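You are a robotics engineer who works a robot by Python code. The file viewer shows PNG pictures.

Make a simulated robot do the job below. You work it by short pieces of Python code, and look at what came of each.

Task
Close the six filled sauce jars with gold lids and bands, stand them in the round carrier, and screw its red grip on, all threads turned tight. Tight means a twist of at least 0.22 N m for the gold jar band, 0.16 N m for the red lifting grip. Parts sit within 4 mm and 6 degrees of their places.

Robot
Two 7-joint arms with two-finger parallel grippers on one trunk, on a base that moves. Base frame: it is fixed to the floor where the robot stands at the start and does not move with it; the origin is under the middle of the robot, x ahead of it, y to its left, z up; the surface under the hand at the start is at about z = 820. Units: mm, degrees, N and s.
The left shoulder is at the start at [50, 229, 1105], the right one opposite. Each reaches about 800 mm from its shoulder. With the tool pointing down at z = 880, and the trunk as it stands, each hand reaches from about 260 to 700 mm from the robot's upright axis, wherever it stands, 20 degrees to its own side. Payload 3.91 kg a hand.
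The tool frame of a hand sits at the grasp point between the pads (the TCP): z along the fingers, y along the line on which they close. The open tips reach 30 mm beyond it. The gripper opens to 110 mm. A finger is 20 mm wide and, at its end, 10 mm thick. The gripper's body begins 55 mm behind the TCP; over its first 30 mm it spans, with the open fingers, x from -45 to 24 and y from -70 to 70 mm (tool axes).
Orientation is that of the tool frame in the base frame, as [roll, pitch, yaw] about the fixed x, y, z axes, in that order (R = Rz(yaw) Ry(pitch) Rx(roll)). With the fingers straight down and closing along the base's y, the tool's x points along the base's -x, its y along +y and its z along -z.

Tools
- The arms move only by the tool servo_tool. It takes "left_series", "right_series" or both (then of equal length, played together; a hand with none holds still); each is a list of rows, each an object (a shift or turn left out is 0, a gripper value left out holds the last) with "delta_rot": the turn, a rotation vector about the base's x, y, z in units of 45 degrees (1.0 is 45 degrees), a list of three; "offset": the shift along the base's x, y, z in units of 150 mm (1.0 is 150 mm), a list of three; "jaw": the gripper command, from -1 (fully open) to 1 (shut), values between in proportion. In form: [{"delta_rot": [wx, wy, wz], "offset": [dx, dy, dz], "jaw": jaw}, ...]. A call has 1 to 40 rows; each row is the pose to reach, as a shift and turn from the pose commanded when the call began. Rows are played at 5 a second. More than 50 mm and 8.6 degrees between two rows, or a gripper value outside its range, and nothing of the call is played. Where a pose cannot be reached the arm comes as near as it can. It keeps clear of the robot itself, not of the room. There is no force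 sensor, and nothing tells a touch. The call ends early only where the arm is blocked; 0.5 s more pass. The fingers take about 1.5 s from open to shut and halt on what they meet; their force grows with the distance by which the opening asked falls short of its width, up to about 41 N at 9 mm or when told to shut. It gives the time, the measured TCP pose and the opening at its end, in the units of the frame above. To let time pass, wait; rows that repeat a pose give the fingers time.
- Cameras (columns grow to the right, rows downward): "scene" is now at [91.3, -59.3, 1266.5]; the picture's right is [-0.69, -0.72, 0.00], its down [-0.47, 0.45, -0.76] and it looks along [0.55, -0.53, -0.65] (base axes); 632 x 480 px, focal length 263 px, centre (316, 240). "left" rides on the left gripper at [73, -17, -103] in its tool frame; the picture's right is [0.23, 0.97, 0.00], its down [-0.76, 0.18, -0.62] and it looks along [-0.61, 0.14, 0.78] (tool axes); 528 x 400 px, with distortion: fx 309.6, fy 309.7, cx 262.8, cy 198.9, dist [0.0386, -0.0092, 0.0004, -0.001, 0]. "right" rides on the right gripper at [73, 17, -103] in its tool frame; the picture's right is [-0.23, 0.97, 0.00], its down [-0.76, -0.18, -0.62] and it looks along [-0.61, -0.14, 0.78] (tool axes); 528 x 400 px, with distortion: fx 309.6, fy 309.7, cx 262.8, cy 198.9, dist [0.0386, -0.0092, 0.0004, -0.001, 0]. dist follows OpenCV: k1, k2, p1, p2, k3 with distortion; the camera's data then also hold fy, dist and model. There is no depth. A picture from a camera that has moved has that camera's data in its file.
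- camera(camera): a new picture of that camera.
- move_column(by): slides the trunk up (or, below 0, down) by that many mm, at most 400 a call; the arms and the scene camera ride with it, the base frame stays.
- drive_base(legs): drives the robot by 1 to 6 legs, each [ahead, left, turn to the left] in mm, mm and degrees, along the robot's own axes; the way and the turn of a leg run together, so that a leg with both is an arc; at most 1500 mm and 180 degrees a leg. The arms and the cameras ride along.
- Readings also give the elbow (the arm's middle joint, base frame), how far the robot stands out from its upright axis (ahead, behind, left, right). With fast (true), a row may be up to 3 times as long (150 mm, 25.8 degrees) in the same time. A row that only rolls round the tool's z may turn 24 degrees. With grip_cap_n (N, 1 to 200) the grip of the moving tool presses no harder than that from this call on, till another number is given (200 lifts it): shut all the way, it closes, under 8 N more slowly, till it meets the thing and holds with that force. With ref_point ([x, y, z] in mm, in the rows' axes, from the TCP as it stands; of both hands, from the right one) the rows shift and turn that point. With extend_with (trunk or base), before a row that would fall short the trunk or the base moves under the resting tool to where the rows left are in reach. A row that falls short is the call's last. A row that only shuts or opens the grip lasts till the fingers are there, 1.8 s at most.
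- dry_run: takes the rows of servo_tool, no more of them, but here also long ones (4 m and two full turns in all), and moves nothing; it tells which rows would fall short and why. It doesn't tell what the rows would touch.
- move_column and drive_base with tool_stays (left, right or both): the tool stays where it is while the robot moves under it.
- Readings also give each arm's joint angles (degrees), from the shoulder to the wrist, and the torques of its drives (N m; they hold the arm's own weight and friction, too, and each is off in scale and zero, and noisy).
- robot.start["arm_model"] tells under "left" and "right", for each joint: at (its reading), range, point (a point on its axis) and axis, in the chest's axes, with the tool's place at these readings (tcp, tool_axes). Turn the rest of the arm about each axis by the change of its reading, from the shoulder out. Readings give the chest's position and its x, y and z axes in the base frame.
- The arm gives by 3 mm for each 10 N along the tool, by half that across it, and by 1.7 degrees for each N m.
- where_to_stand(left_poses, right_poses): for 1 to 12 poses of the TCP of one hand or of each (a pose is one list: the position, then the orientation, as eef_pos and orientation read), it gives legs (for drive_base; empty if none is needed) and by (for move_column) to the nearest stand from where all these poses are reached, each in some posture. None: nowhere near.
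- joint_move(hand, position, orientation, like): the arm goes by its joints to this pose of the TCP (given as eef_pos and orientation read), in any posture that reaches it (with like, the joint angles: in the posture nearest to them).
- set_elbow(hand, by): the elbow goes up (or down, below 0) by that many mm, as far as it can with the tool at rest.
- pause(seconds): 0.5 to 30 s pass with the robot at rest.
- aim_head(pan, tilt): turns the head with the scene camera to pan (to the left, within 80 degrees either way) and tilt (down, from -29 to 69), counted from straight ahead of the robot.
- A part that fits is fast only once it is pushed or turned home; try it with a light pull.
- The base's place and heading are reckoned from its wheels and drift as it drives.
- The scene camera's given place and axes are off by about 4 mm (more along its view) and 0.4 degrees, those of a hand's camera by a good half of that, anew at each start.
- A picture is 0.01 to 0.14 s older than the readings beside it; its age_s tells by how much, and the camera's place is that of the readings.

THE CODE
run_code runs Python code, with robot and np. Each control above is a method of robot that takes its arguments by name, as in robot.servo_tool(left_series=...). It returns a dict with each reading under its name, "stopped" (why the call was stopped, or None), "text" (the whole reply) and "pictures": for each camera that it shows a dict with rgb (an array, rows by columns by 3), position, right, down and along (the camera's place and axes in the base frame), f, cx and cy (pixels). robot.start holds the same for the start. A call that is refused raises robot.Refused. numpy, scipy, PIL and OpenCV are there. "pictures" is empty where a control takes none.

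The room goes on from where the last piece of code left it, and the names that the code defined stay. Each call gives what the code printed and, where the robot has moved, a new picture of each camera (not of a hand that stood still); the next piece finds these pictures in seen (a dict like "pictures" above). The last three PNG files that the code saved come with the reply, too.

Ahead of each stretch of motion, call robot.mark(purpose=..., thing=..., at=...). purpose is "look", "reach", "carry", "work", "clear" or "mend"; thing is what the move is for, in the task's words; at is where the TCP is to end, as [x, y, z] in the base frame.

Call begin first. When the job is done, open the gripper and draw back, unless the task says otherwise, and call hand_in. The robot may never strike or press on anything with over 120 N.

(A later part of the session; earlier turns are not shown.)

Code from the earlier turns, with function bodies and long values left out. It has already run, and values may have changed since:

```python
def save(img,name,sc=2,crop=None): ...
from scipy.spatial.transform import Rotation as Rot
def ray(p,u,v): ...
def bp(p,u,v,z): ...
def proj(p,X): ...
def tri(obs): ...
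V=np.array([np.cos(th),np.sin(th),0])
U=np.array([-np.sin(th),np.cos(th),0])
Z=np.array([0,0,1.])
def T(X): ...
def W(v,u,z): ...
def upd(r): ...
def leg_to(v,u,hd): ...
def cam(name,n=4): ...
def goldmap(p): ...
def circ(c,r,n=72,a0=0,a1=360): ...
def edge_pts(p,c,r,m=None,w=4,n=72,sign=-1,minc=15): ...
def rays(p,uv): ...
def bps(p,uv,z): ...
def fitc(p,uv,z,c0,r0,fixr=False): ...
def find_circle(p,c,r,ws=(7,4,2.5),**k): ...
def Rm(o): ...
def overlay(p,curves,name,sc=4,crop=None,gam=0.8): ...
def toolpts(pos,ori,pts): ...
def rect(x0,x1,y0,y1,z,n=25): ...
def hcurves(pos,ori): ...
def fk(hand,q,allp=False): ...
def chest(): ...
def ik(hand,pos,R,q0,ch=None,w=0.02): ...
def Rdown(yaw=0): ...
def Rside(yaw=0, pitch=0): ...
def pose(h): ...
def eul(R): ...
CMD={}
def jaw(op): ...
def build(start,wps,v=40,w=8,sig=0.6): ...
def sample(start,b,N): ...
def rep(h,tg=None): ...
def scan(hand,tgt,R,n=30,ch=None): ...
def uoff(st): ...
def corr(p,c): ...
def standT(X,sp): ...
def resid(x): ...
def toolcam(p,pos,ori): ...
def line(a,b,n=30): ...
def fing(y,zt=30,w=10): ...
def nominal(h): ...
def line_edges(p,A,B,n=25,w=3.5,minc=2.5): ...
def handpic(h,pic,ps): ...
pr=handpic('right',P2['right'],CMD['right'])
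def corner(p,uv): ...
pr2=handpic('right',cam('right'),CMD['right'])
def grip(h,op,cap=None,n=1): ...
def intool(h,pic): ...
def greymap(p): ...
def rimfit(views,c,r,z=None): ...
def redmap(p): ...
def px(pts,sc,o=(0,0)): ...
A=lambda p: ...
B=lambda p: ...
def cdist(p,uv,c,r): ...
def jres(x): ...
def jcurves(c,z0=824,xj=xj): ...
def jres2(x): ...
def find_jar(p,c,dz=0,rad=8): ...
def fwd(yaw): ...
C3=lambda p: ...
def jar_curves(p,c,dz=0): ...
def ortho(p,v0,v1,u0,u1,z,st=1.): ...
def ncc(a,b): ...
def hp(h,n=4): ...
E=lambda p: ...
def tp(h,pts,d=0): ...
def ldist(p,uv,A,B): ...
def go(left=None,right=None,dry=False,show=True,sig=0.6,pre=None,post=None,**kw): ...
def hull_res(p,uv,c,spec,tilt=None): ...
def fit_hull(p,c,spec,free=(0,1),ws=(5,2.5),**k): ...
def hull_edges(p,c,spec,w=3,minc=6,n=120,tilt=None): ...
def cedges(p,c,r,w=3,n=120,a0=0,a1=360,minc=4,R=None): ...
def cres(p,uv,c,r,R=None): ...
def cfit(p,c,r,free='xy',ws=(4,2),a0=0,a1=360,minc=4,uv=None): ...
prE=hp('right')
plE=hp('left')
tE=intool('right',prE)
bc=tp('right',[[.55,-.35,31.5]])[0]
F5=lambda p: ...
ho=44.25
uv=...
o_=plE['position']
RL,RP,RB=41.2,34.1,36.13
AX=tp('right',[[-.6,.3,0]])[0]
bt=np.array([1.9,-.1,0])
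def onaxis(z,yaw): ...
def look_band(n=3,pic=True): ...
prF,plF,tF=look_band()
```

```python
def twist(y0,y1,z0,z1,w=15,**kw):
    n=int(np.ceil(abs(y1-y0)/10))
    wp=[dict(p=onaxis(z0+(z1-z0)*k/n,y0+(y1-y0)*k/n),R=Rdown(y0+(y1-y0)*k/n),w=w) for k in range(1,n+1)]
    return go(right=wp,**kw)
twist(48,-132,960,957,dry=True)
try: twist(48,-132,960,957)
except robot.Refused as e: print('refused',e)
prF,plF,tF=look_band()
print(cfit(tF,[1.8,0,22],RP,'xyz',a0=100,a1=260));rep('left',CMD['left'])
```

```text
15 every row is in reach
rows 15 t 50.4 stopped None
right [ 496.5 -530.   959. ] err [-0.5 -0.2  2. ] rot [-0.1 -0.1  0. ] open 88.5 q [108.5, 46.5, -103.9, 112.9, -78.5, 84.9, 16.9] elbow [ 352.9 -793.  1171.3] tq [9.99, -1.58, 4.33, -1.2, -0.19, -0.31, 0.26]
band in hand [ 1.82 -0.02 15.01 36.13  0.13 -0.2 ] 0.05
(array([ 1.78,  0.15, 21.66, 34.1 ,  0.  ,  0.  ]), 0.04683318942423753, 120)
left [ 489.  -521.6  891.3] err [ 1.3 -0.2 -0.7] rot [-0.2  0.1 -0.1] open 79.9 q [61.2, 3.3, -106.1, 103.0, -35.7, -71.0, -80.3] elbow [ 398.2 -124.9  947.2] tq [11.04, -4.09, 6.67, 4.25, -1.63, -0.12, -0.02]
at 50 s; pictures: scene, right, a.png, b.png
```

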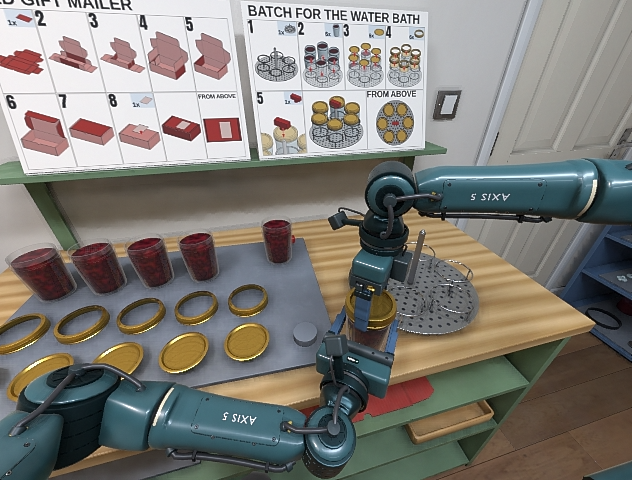

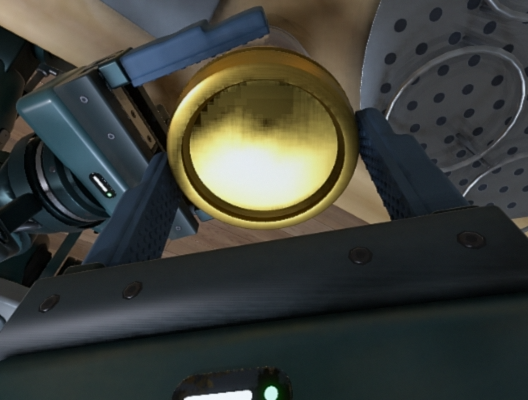

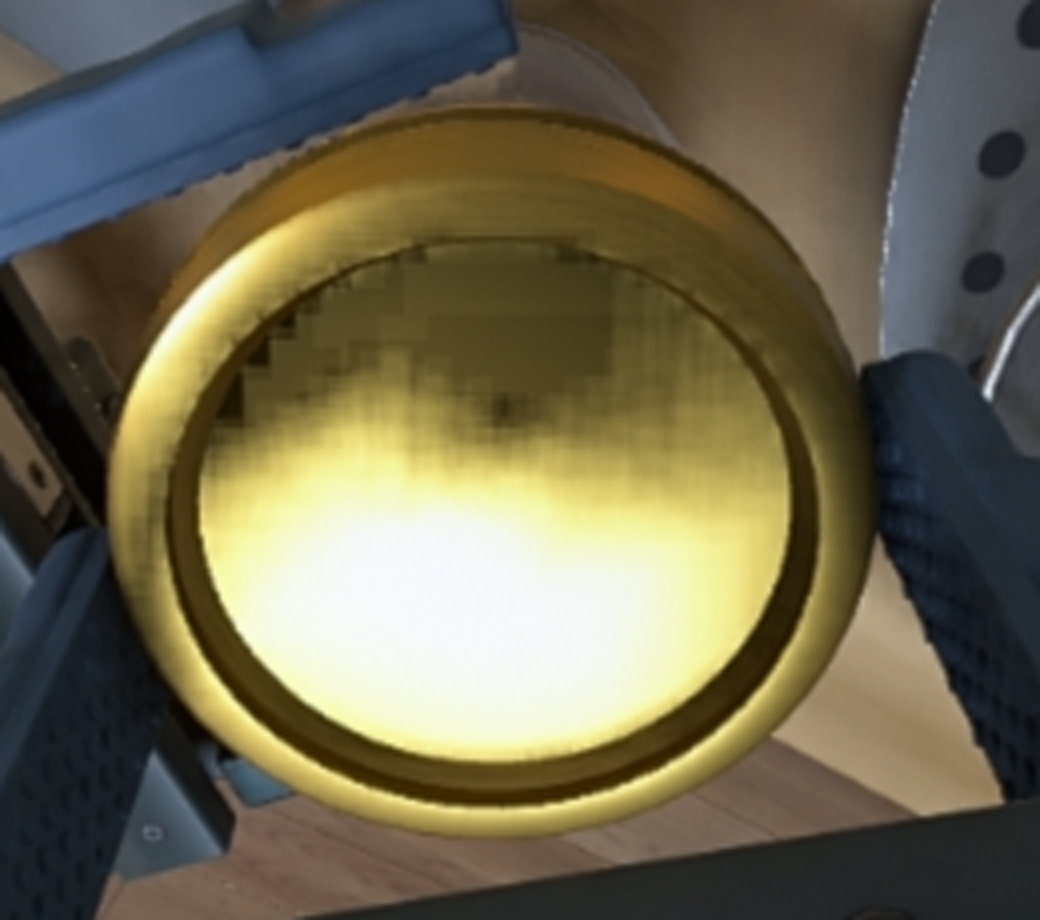

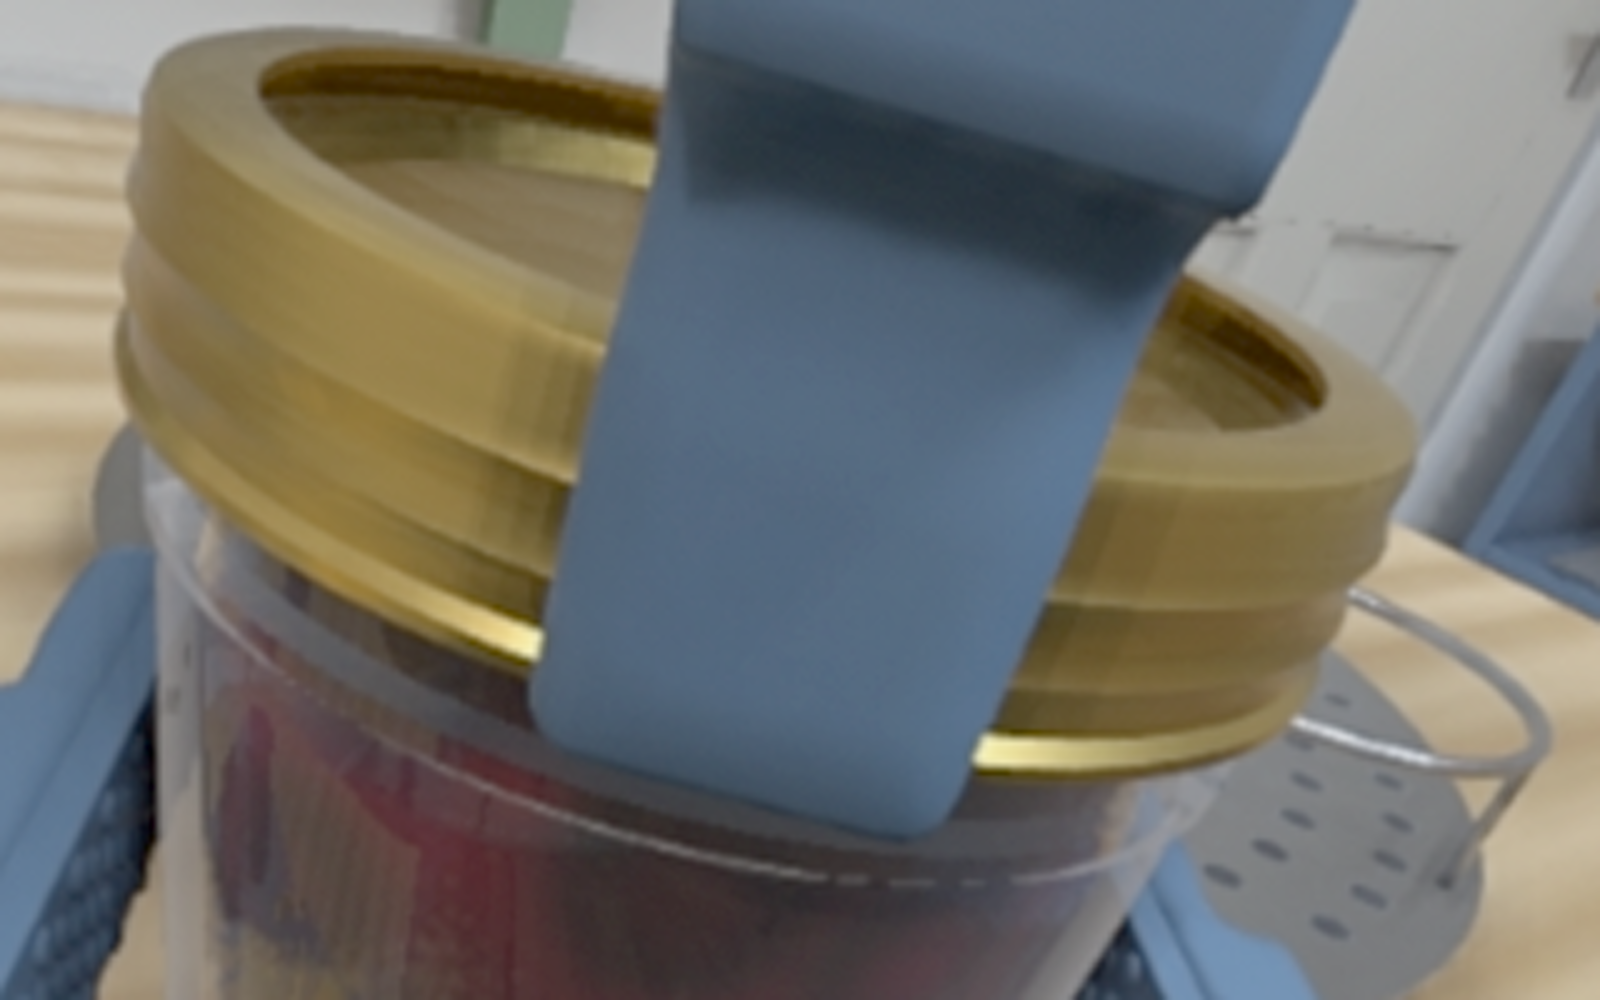

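```python
twist(-132,-252,957,955.5,w=12)
prF,plF,tF=look_band()
print(cfit(tF,[1.8,0,19.5],RP,'xyz',a0=100,a1=260));rep('left',CMD['left'])
```

```text
rows 13 t 53.2 stopped None
right [ 497.2 -526.6  957.9] err [-0.3 -0.1  2.4] rot [-0.1 -0.1  0.3] open 88.5 q [113.3, 44.7, -110.2, 112.8, -76.3, 80.7, 136.4] elbow [ 350.8 -788.6 1188.2] tq [10.33, -2.46, 4.18, -1.63, 0.04, -0.21, 0.27]
band in hand [ 1.81 -0.07 14.77 36.13  0.04  0.12] 0.05
(array([ 1.61, -0.07, 20.21, 34.1 ,  0.  ,  0.  ]), 0.05591334978699081, 120)
left [ 488.8 -521.6  891.4] err [ 1.1 -0.2 -0.6] rot [-0.2 -0.  -0.1] open 79.9 q [61.6, 3.1, -106.8, 102.8, -35.6, -71.4, -79.7] elbow [ 400.  -126.2  950.9] tq [11.43, -2.99, 7.11, 4.25, -1.3, -0.05, 0.01]
at 53 s; pictures: scene, right, left, a.png, b.png
```

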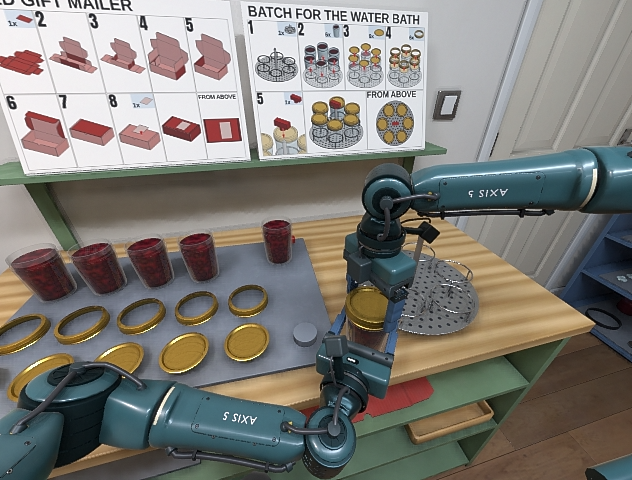

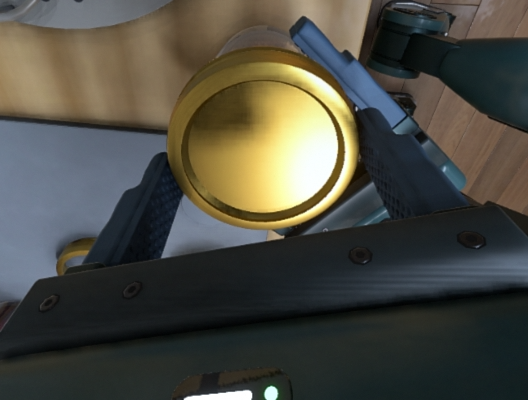

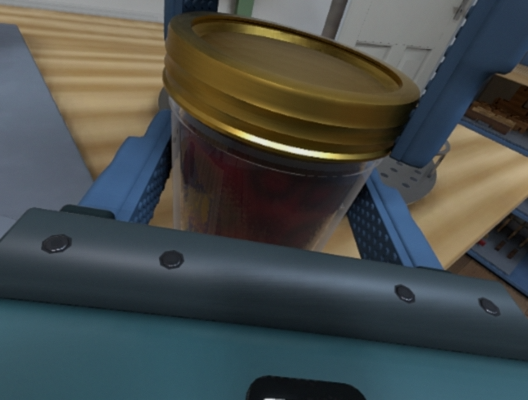

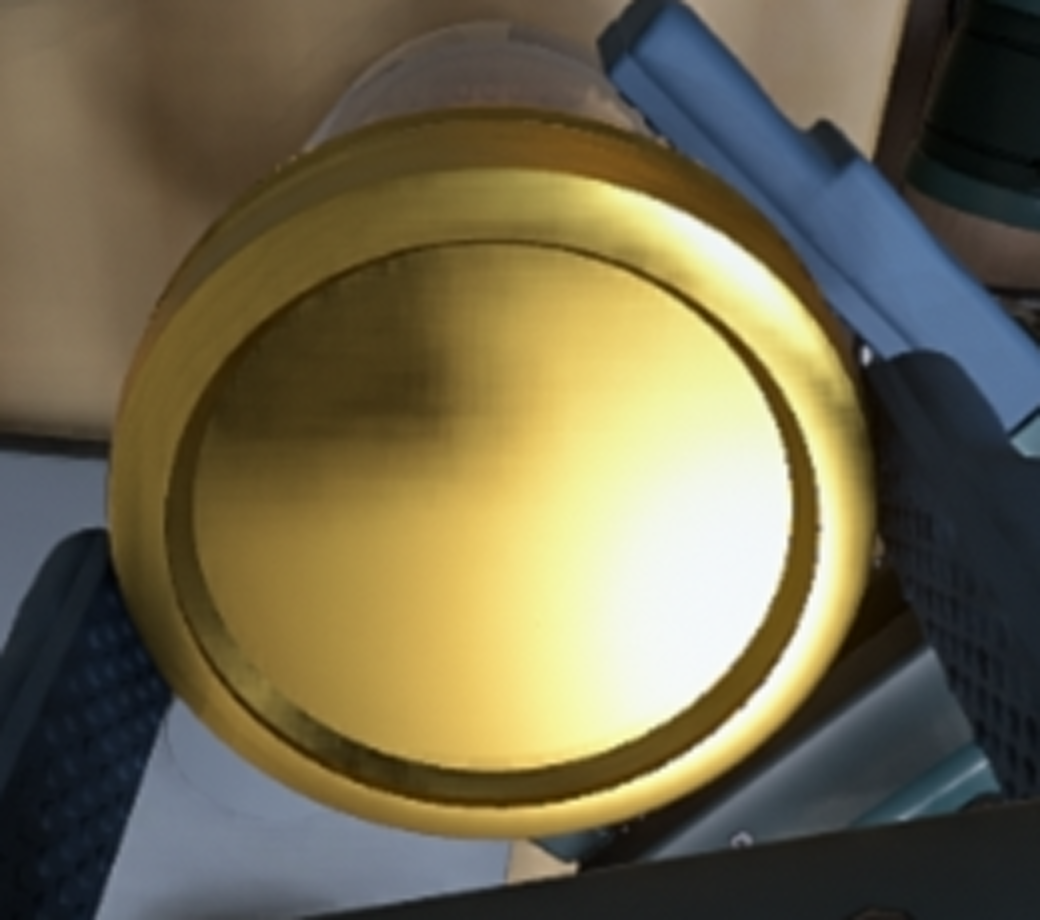

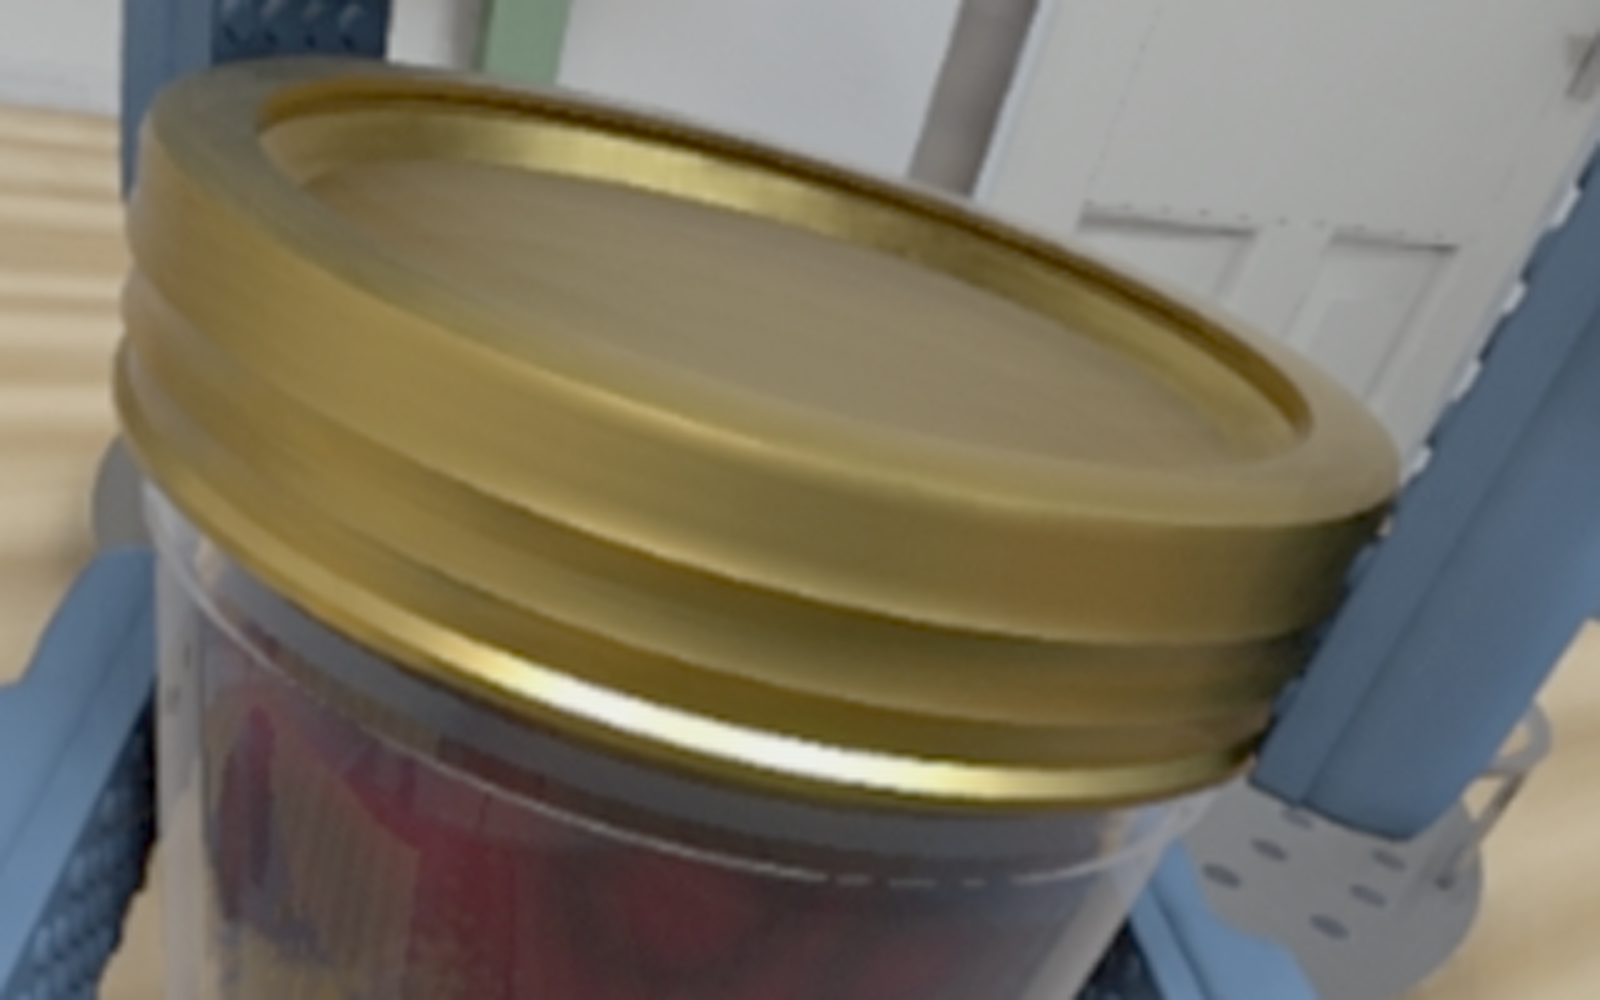

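```python
twist(-252,-285,955.5,955.3,w=10)
prF,plF,tF=look_band()
print(cfit(tF,[1.8,0,19.5],RP,'xyz',a0=100,a1=260));rep('left',CMD['left'])
```

```text
rows 6 t 54.6 stopped None
right [ 498.6 -527.2  956.7] err [ 0.1 -0.7  1.4] rot [-0.1 -0.1  0.2] open 88.5 q [115.6, 43.9, -113.1, 112.4, -74.9, 79.0, 168.7] elbow [ 350.2 -778.3 1197.6] tq [10.4, -2.59, 3.99, -1.73, 0.05, -0.27, 0.27]
band in hand [ 1.92  0.03 14.55 36.13  0.24  0.07] 0.05
(array([ 1.82, -0.28, 19.47, 34.1 ,  0.  ,  0.  ]), 0.053183940485226344, 115)
left [ 488.8 -521.6  891.3] err [ 1.1 -0.2 -0.7] rot [-0.2  0.  -0.2] open 79.9 q [61.7, 3.1, -106.7, 102.9, -35.5, -71.4, -79.8] elbow [ 400.  -126.2  950.9] tq [11.55, -2.87, 7.11, 4.07, -1.34, -0.07, -0.07]
at 55 s; pictures: scene, right, left, a.png, b.png
```

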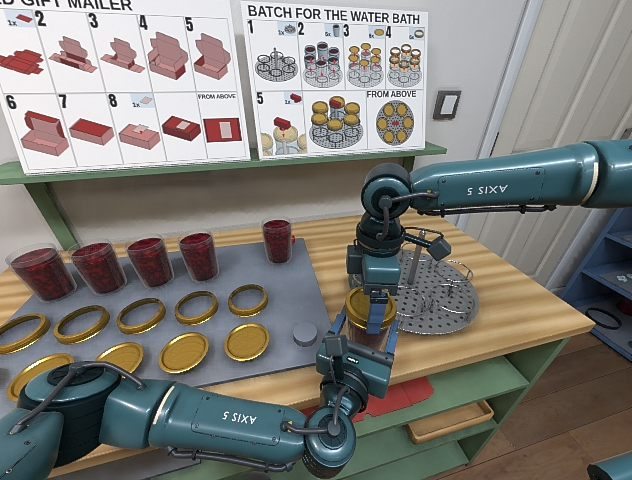

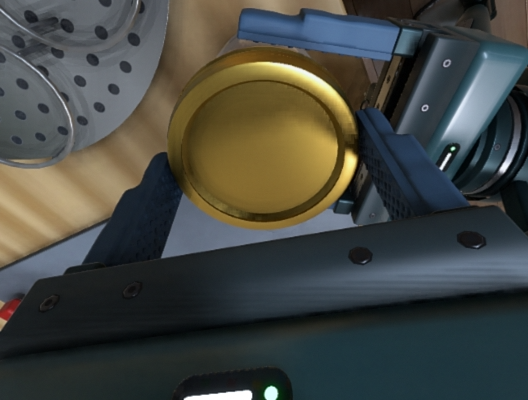

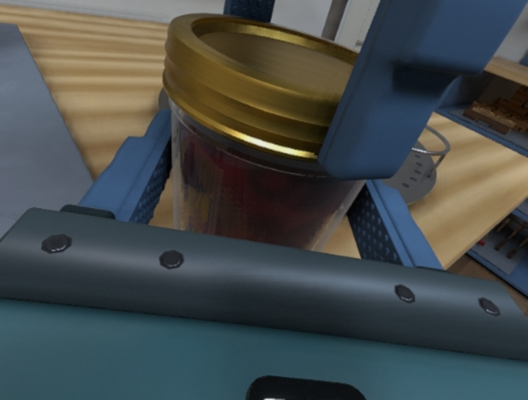

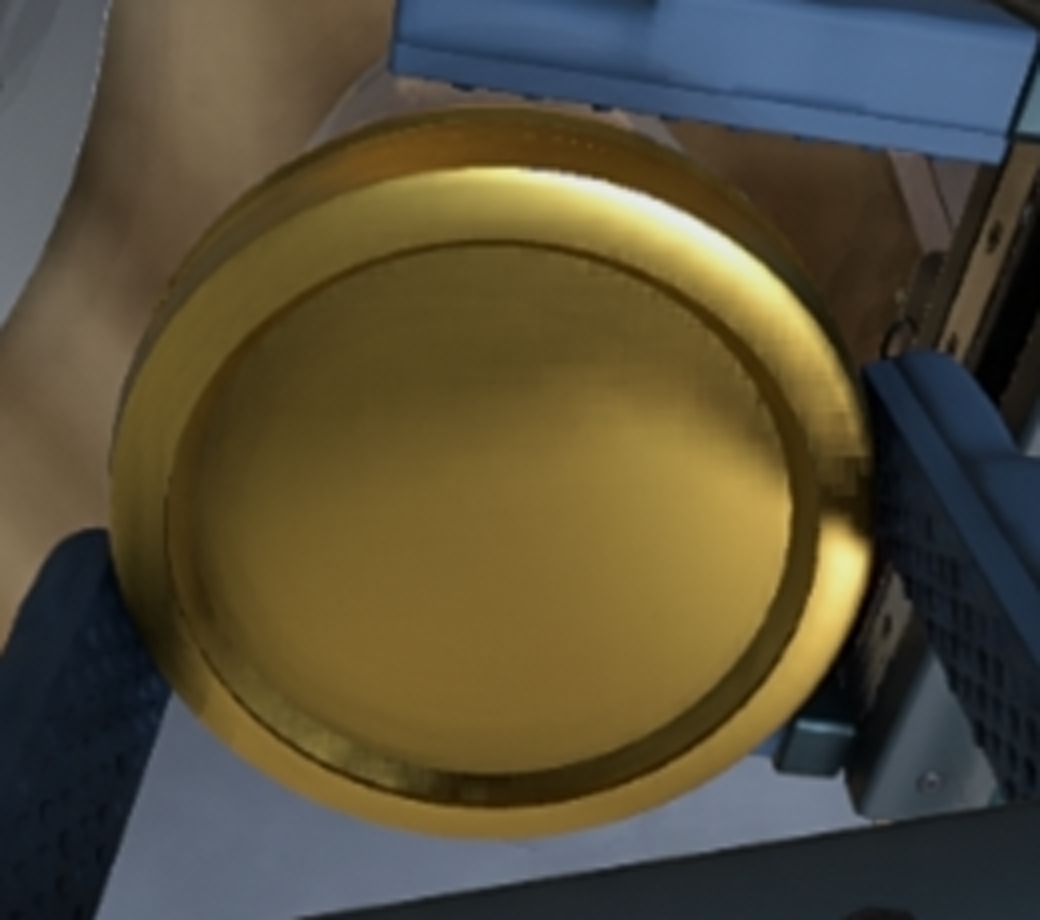

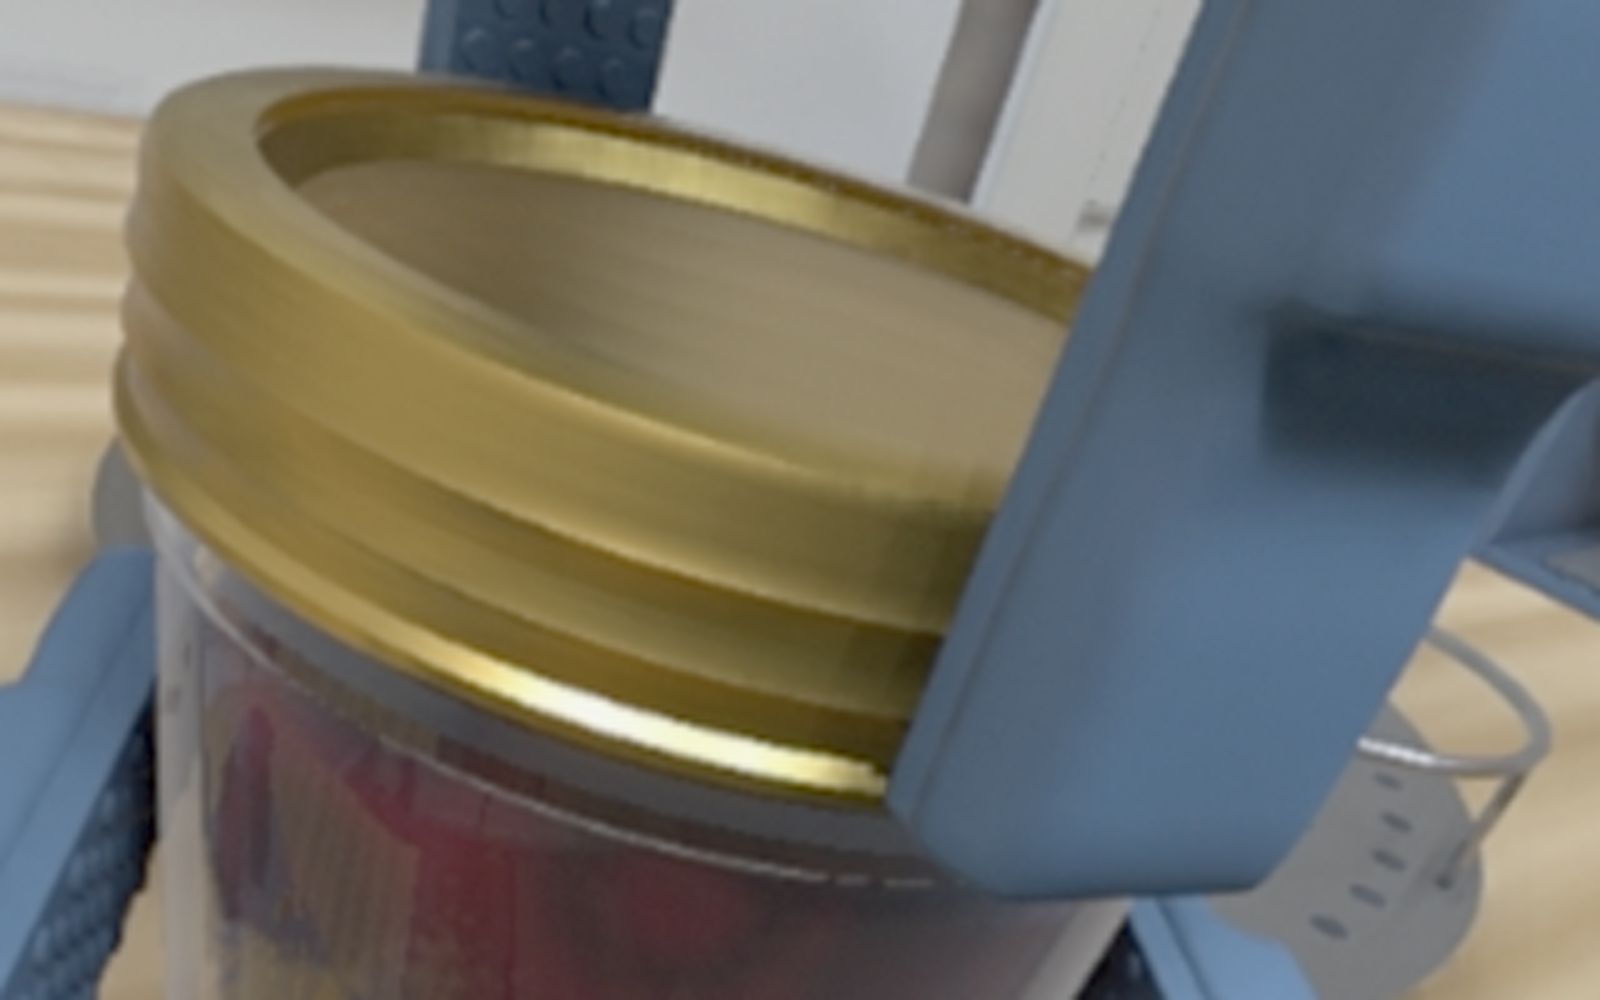

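```python
def lturn(ax,deg,w=6):
    p0,R0=CMD['left'];n=int(np.ceil(abs(deg)/5));out=[]
    for k in range(1,n+1):
        Rz=Rot.from_euler('z',deg*k/n,degrees=True).as_matrix();a=np.r_[ax[:2],p0[2]];out.append(dict(p=a+Rz@(p0-a),R=Rz@R0,w=w))
    return out
AXL=W(498.7,-529.3,0)
go(left=lturn(AXL,25),dry=True)
go(left=lturn(AXL,25));rep('right',CMD['right'])
prF,plF,tF=look_band()
print(cfit(tF,[1.8,0,19.5],RP,'xyz',a0=100,a1=260))
```

```text
7 every row is in reach
rows 7 t 56.2 stopped None
left [ 485.5 -526.2  891.6] err [ 0.1  0.6 -0.4] rot [-0.2  0.1 -0.8] open 79.9 q [52.9, -10.4, -102.3, 91.3, -36.3, -95.1, -87.0] elbow [ 368.5 -198.5  917.7] tq [9.69, -5.31, 6.73, 3.56, -1.13, -0.6, 0.08]
right [ 497.  -527.4  957.5] err [-1.6 -0.9  2.2] rot [-0.2  0.1  0.8] open 88.5 q [115.5, 43.9, -113.1, 112.5, -74.9, 79.1, 168.1] elbow [ 350.2 -778.3 1197.6] tq [10.79, -2.3, 4.19, -2.27, -0.36, -0.2, 0.59]
band in hand [ 1.98  0.04 14.4  36.13  0.22 -0.01] 0.05
(array([ 1.81, -0.33, 18.92, 34.1 ,  0.  ,  0.  ]), 0.053851769413544304, 112)
at 56 s; pictures: scene, left, a.png, b.png
```

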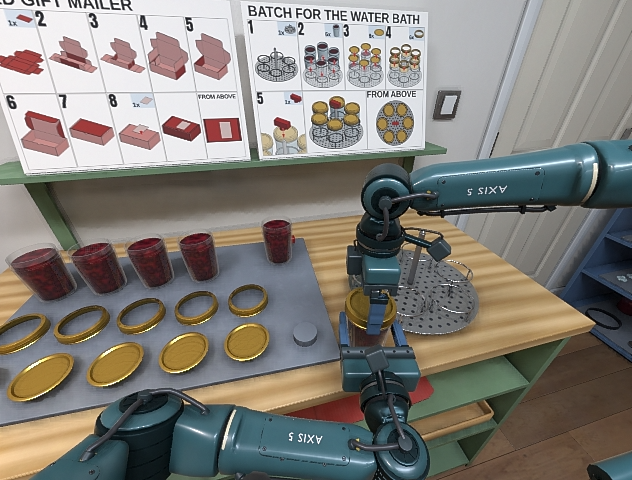

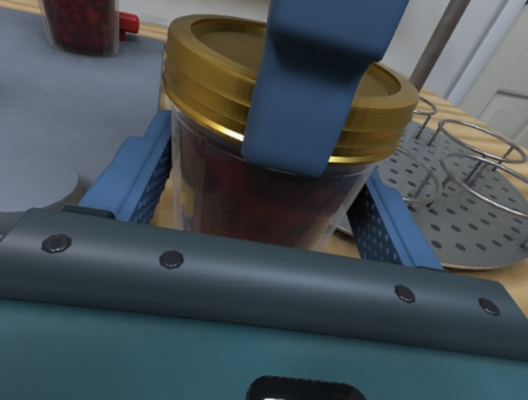

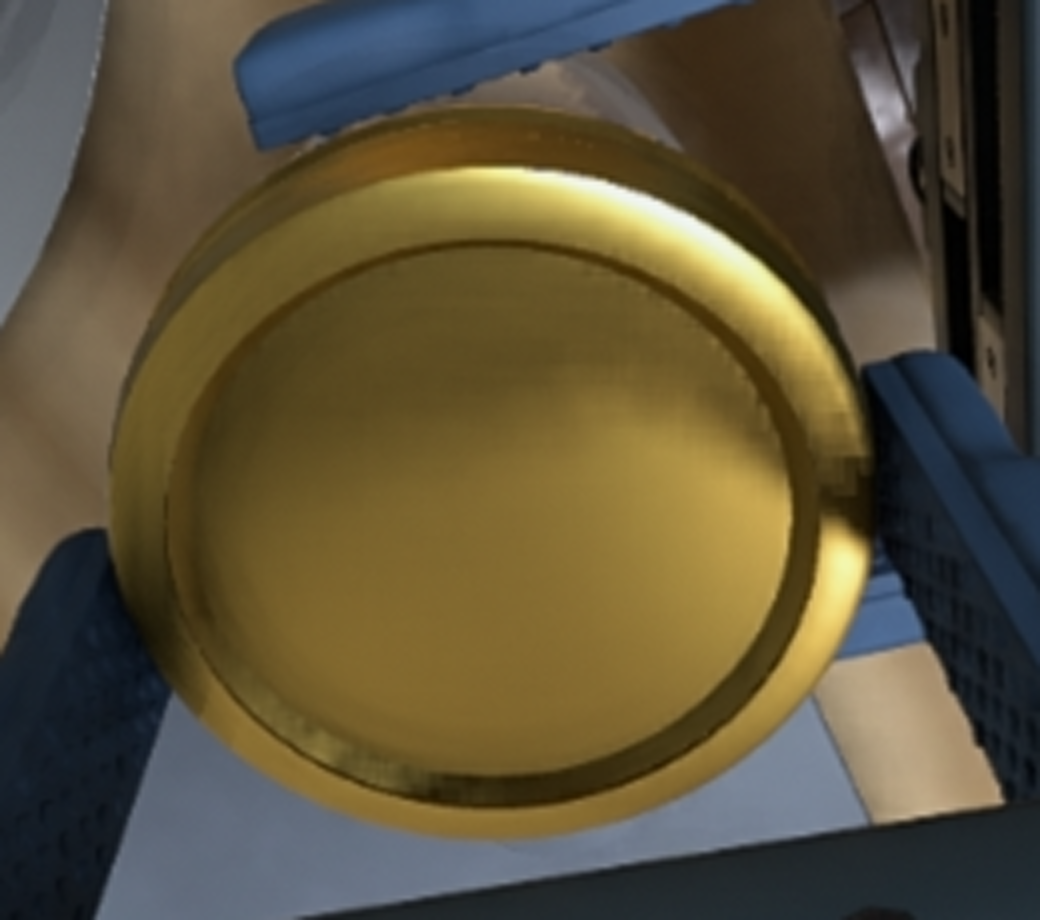

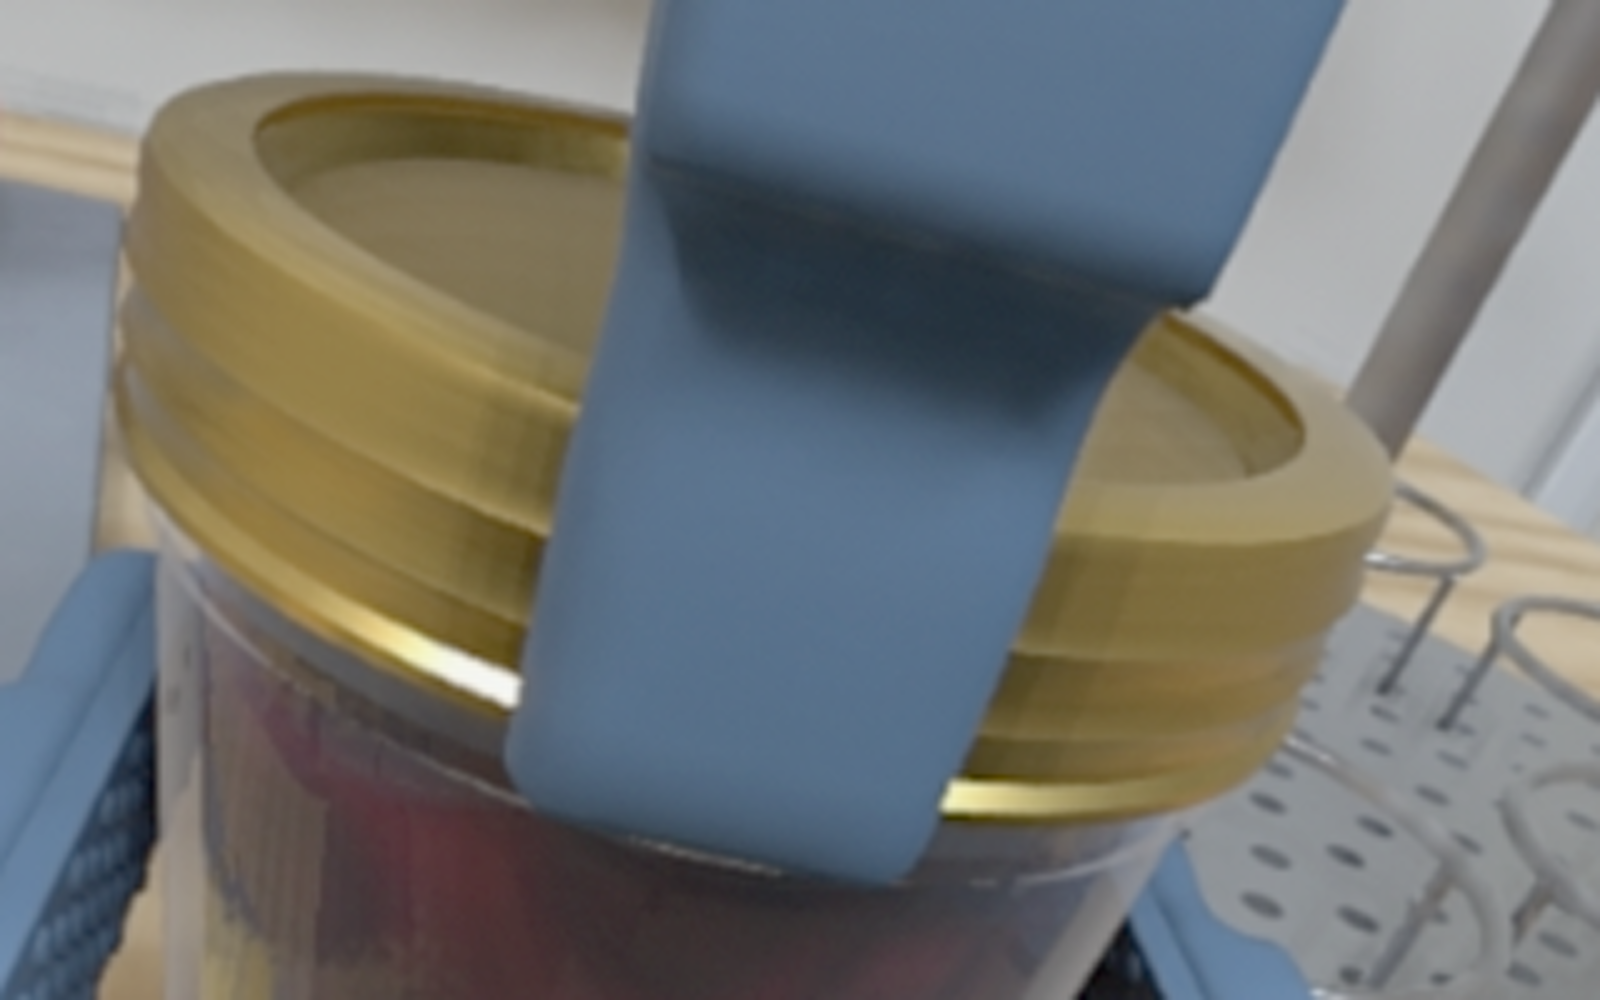

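```python
PK=W(652,-434,0)
def at_axis(c,z,yaw): return np.r_[c[:2],z]-Rdown(yaw)@bt
pl0=CMD['left'][0]
wl=[dict(p=pl0-45*fwd(-20),R=Rside(-22),v=25,op=104),dict(p=W(425,-470,905),R=Rside(-35),v=30),dict(p=W(440,-330,940),v=35),dict(p=W(490,-185,955),v=35,op=96)]
wr=[dict(p=at_axis(AX,957,-285),n=1.5),dict(p=at_axis(AX,984,-285),v=14),dict(p=at_axis(AX*.5+PK*.5,990,-240),R=Rdown(-240),v=28),dict(p=at_axis(PK,988,-195),R=Rdown(-195),v=28),dict(p=at_axis(PK,972,-195),v=10),dict(p=at_axis(PK,966.5,-195),v=4)]
go(left=wl,right=wr,dry=True)
robot.mark(purpose='carry',thing='closed sauce jar',at=at_axis(PK,966.5,-195).tolist())
go(left=wl,right=wr,pre={'left':100})
prF=hp('right',2);tF=intool('right',prF);print(cfit(tF,[1.8,-.1,15],RB,'xyzab')[0],cfit(tF,[1.8,0,19.5],RP,'xyz',a0=100,a1=260)[0])
```

```text
20 every row is in reach
rows 20 t 61.1 stopped None
left [ 490.4 -185.6  955.2] err [ 0.4 -0.6  0.2] rot [-0.1  0.2  0.1] open 96.0 q [80.5, 75.1, -118.8, 137.0, -61.6, -39.9, -52.6] elbow [ 218.2  169.6 1081.2] tq [6.63, 1.65, 5.61, 3.59, -0.65, -0.66, 0.18]
right [ 650.3 -432.5  966.1] err [ 0.2  1.1 -0.4] rot [-0.  0. -0.] open 88.5 q [101.7, 14.7, -101.5, 63.0, -76.2, 87.7, 62.5] elbow [ 434.3 -641.4 1164.7] tq [19.51, 0.91, 6.27, -1.89, -0.21, 0.1, 0.21]
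[ 1.88 -0.05 14.68 36.13 -0.13 -0.15] [ 1.72 -0.33 18.95 34.1   0.    0.  ]
at 61 s; pictures: scene, right, left
```

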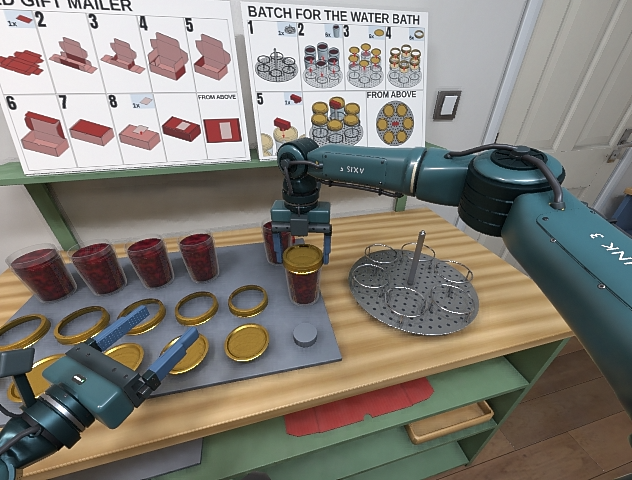

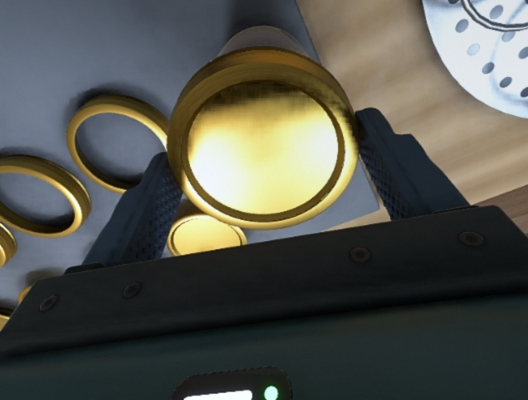

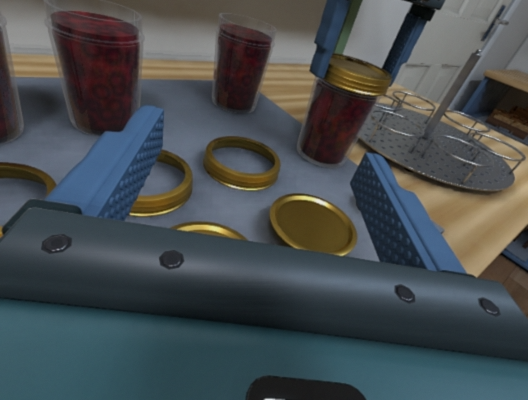

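```python
go(right=[dict(p=at_axis(PK,964,-195),v=3)],post={'right':100})
JARS={'A':PK.copy()}
LD=W(538,-306.5,848)
robot.mark(purpose='reach',thing='gold lid',at=(LD+Z*27).tolist())
go(right=[dict(p=at_axis(PK,1000,-195),v=20,op=98),dict(p=W(590,-360,1003),R=Rdown(-90),v=35,w=8.4),dict(p=LD+Z*110,R=Rdown(0),v=30,w=8.4)])
p_=hp('right',3)
print(T(cfit(p_,LD,RL,'xy',ws=(6,3,2))[0][:3]),cfit(p_,LD,RL,'xyz',ws=(6,3,2)))
print('old',[cfit(p,W(539,-418,848),RL,'xyz')[0][:3].round(1) for p in (pr,pr2)],T(cfit(pr2,W(539,-418,848),RL,'xyz')[0][:3]))
```

```text
rows 3 t 62.4 stopped None
right [ 649.8 -433.4  963.7] err [-0.3  0.2 -0.3] rot [ 0.1 -0.1 -0. ] open 100.2 q [101.5, 14.8, -101.5, 63.0, -76.4, 87.5, 62.5] elbow [ 431.8 -637.7 1159.5] tq [15.91, -0.5, 4.68, -1.58, -0.17, 0.07, 0.25]
rows 27 t 68.3 stopped None
right [ 538.8 -306.1  958.5] err [0.8 0.4 0.5] rot [-0.2 -0.1  0.1] open 98.2 q [96.5, 5.6, -91.1, 80.3, -83.7, 90.6, -105.1] elbow [ 441.9 -591.8 1140.3] tq [14.89, 0.58, 5.98, -0.94, -0.16, 0.09, 0.2]
[ 537.4 -306.2  848. ] (array([ 367.31, -497.26,  849.1 ,   41.2 ,    0.  ,    0.  ]), 0.092603234968621, 120)
old [array([ 323.6, -600.3,  849.2]), array([ 323.4, -599.6,  848.3])] [ 538.2 -417.6  848.3]
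at 68 s; pictures: scene, right, left
```

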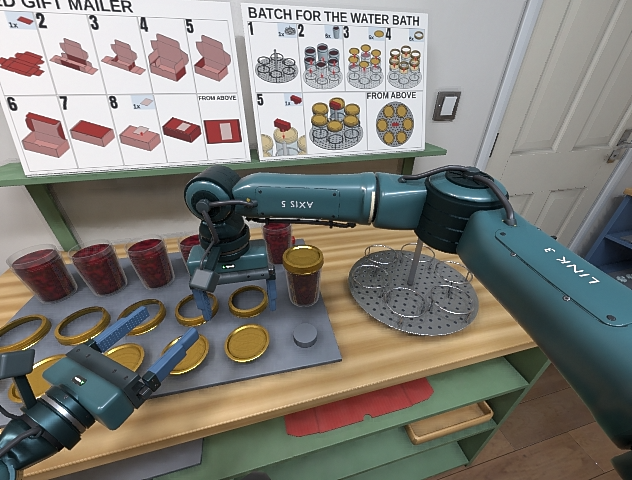

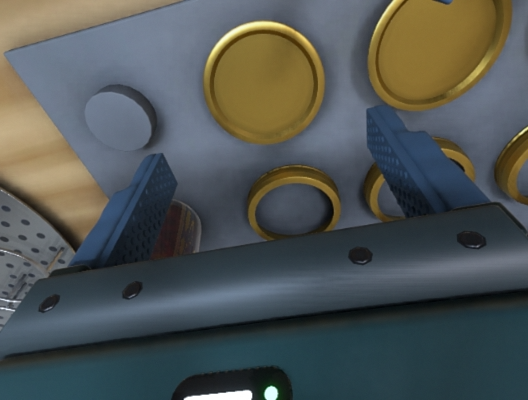

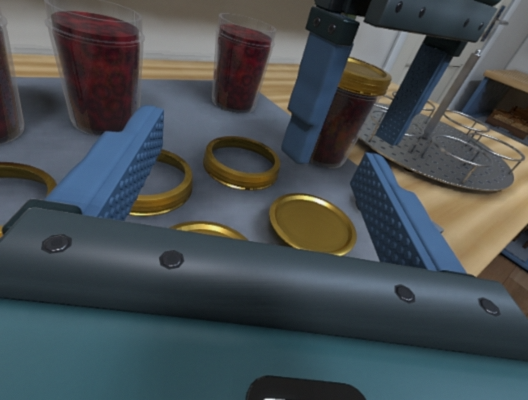

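```python
def pick_lid(c,yaw=0):
    g=np.r_[c[:2],875.0]
    go(right=[dict(p=g+Z*25,op=96,v=30),dict(p=g,v=12)],post={'right':0},grip_cap_n=12)
    t=intool('right',hp('right',2));x=cfit(t,[0,0,26.5],RL,'xyzab');print('lid in hand',x[0],round(x[1],2));return g
c=cfit(p_,W(537.4,-306.2,848.7),RL,'xy')[0][:3];print(T(c))
pl_=hp('left',2);print('jar6',T(find_jar(pl_,W(818.5,-390,0),rad=6)[0]))
go(right=[dict(p=np.r_[c[:2],875.])],dry=True)
g=pick_lid(c)
```

```text
[ 537.1 -306.3  848.7]
jar6 [ 824.4 -393.4  824. ]
4 every row is in reach
rows 6 t 71.0 stopped None
right [ 535.8 -307.4  874.9] err [-1.3 -1.1 -0.1] rot [-0.3 -0.1 -0.1] open 82.3 q [88.9, 5.4, -96.5, 80.3, -90.1, 83.5, -104.3] elbow [ 445.5 -590.9 1098.3] tq [14.53, -0.3, 5.97, -0.28, -0.11, 0.02, 0.21]
lid in hand [-0.16 -0.16 26.66 41.2  -0.13 -0.12] 0.06
at 71 s; pictures: scene, right
```

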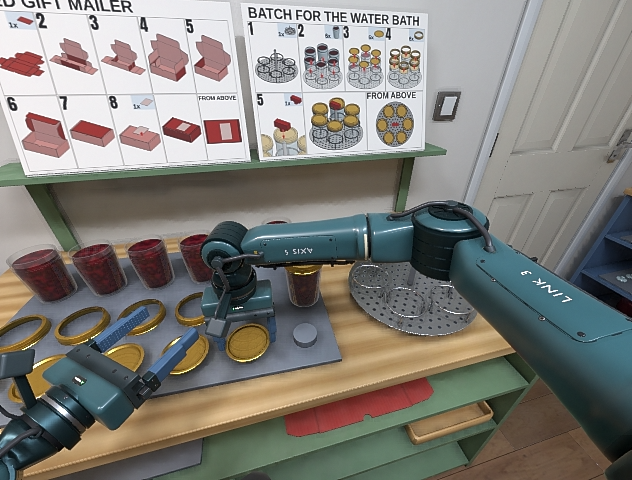

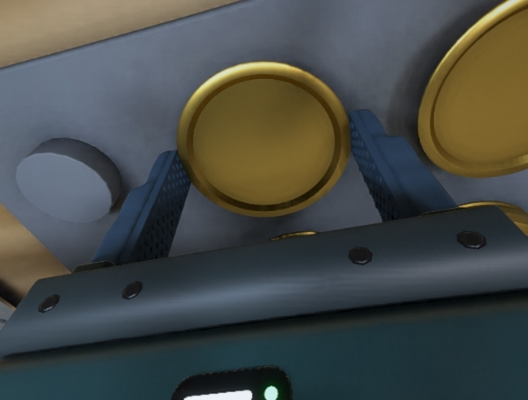

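```python
J6=W(819,-390.3,824);yw=-33
wr=[dict(p=g+Z*35,v=20),dict(p=W(530,-400,1000),v=40),dict(p=W(520,-560,1055),v=40),dict(n=4)]
wl=[dict(n=6),dict(p=W(600,-250,925),R=Rside(yw),v=36,op=94),dict(p=J6+Z*78-105*fwd(yw),v=32)]
go(left=wl,right=wr,dry=True)
robot.mark(purpose='reach',thing='filled sauce jar',at=(J6+Z*78-14*fwd(yw)).tolist())
go(left=wl,right=wr)
pj=hp('left')
c1,sc_=find_jar(pj,J6);print(T(c1),sc_)
overlay(pj,jar_curves(pj,c1),'a.png',5,(130,0,420,220),0.6)
```

```text
17 every row is in reach
rows 17 t 74.7 stopped None
left [ 731.8 -333.9  903.2] err [ 0.9 -0.8  1.2] rot [-0.2  0.  -0.1] open 94.2 q [77.6, 24.0, -109.1, 78.2, -51.7, -34.7, -39.6] elbow [ 406.9  -13.9 1034.3] tq [15.91, 0.4, 7.2, 1.21, -0.35, -0.78, 0.09]
right [ 520.2 -559.3 1055. ] err [0.2 0.7 0. ] rot [-0.3 -0.1 -0.1] open 82.3 q [106.7, 47.3, -85.5, 102.5, -75.2, 103.7, -121.9] elbow [ 353.2 -794.3 1169.2] tq [11.32, -1.74, 5.61, -1.84, -0.14, -0.01, 0.21]
[ 818.6 -389.4  824. ] 18.898333252235098
at 75 s; pictures: scene, right, left, a.png
```

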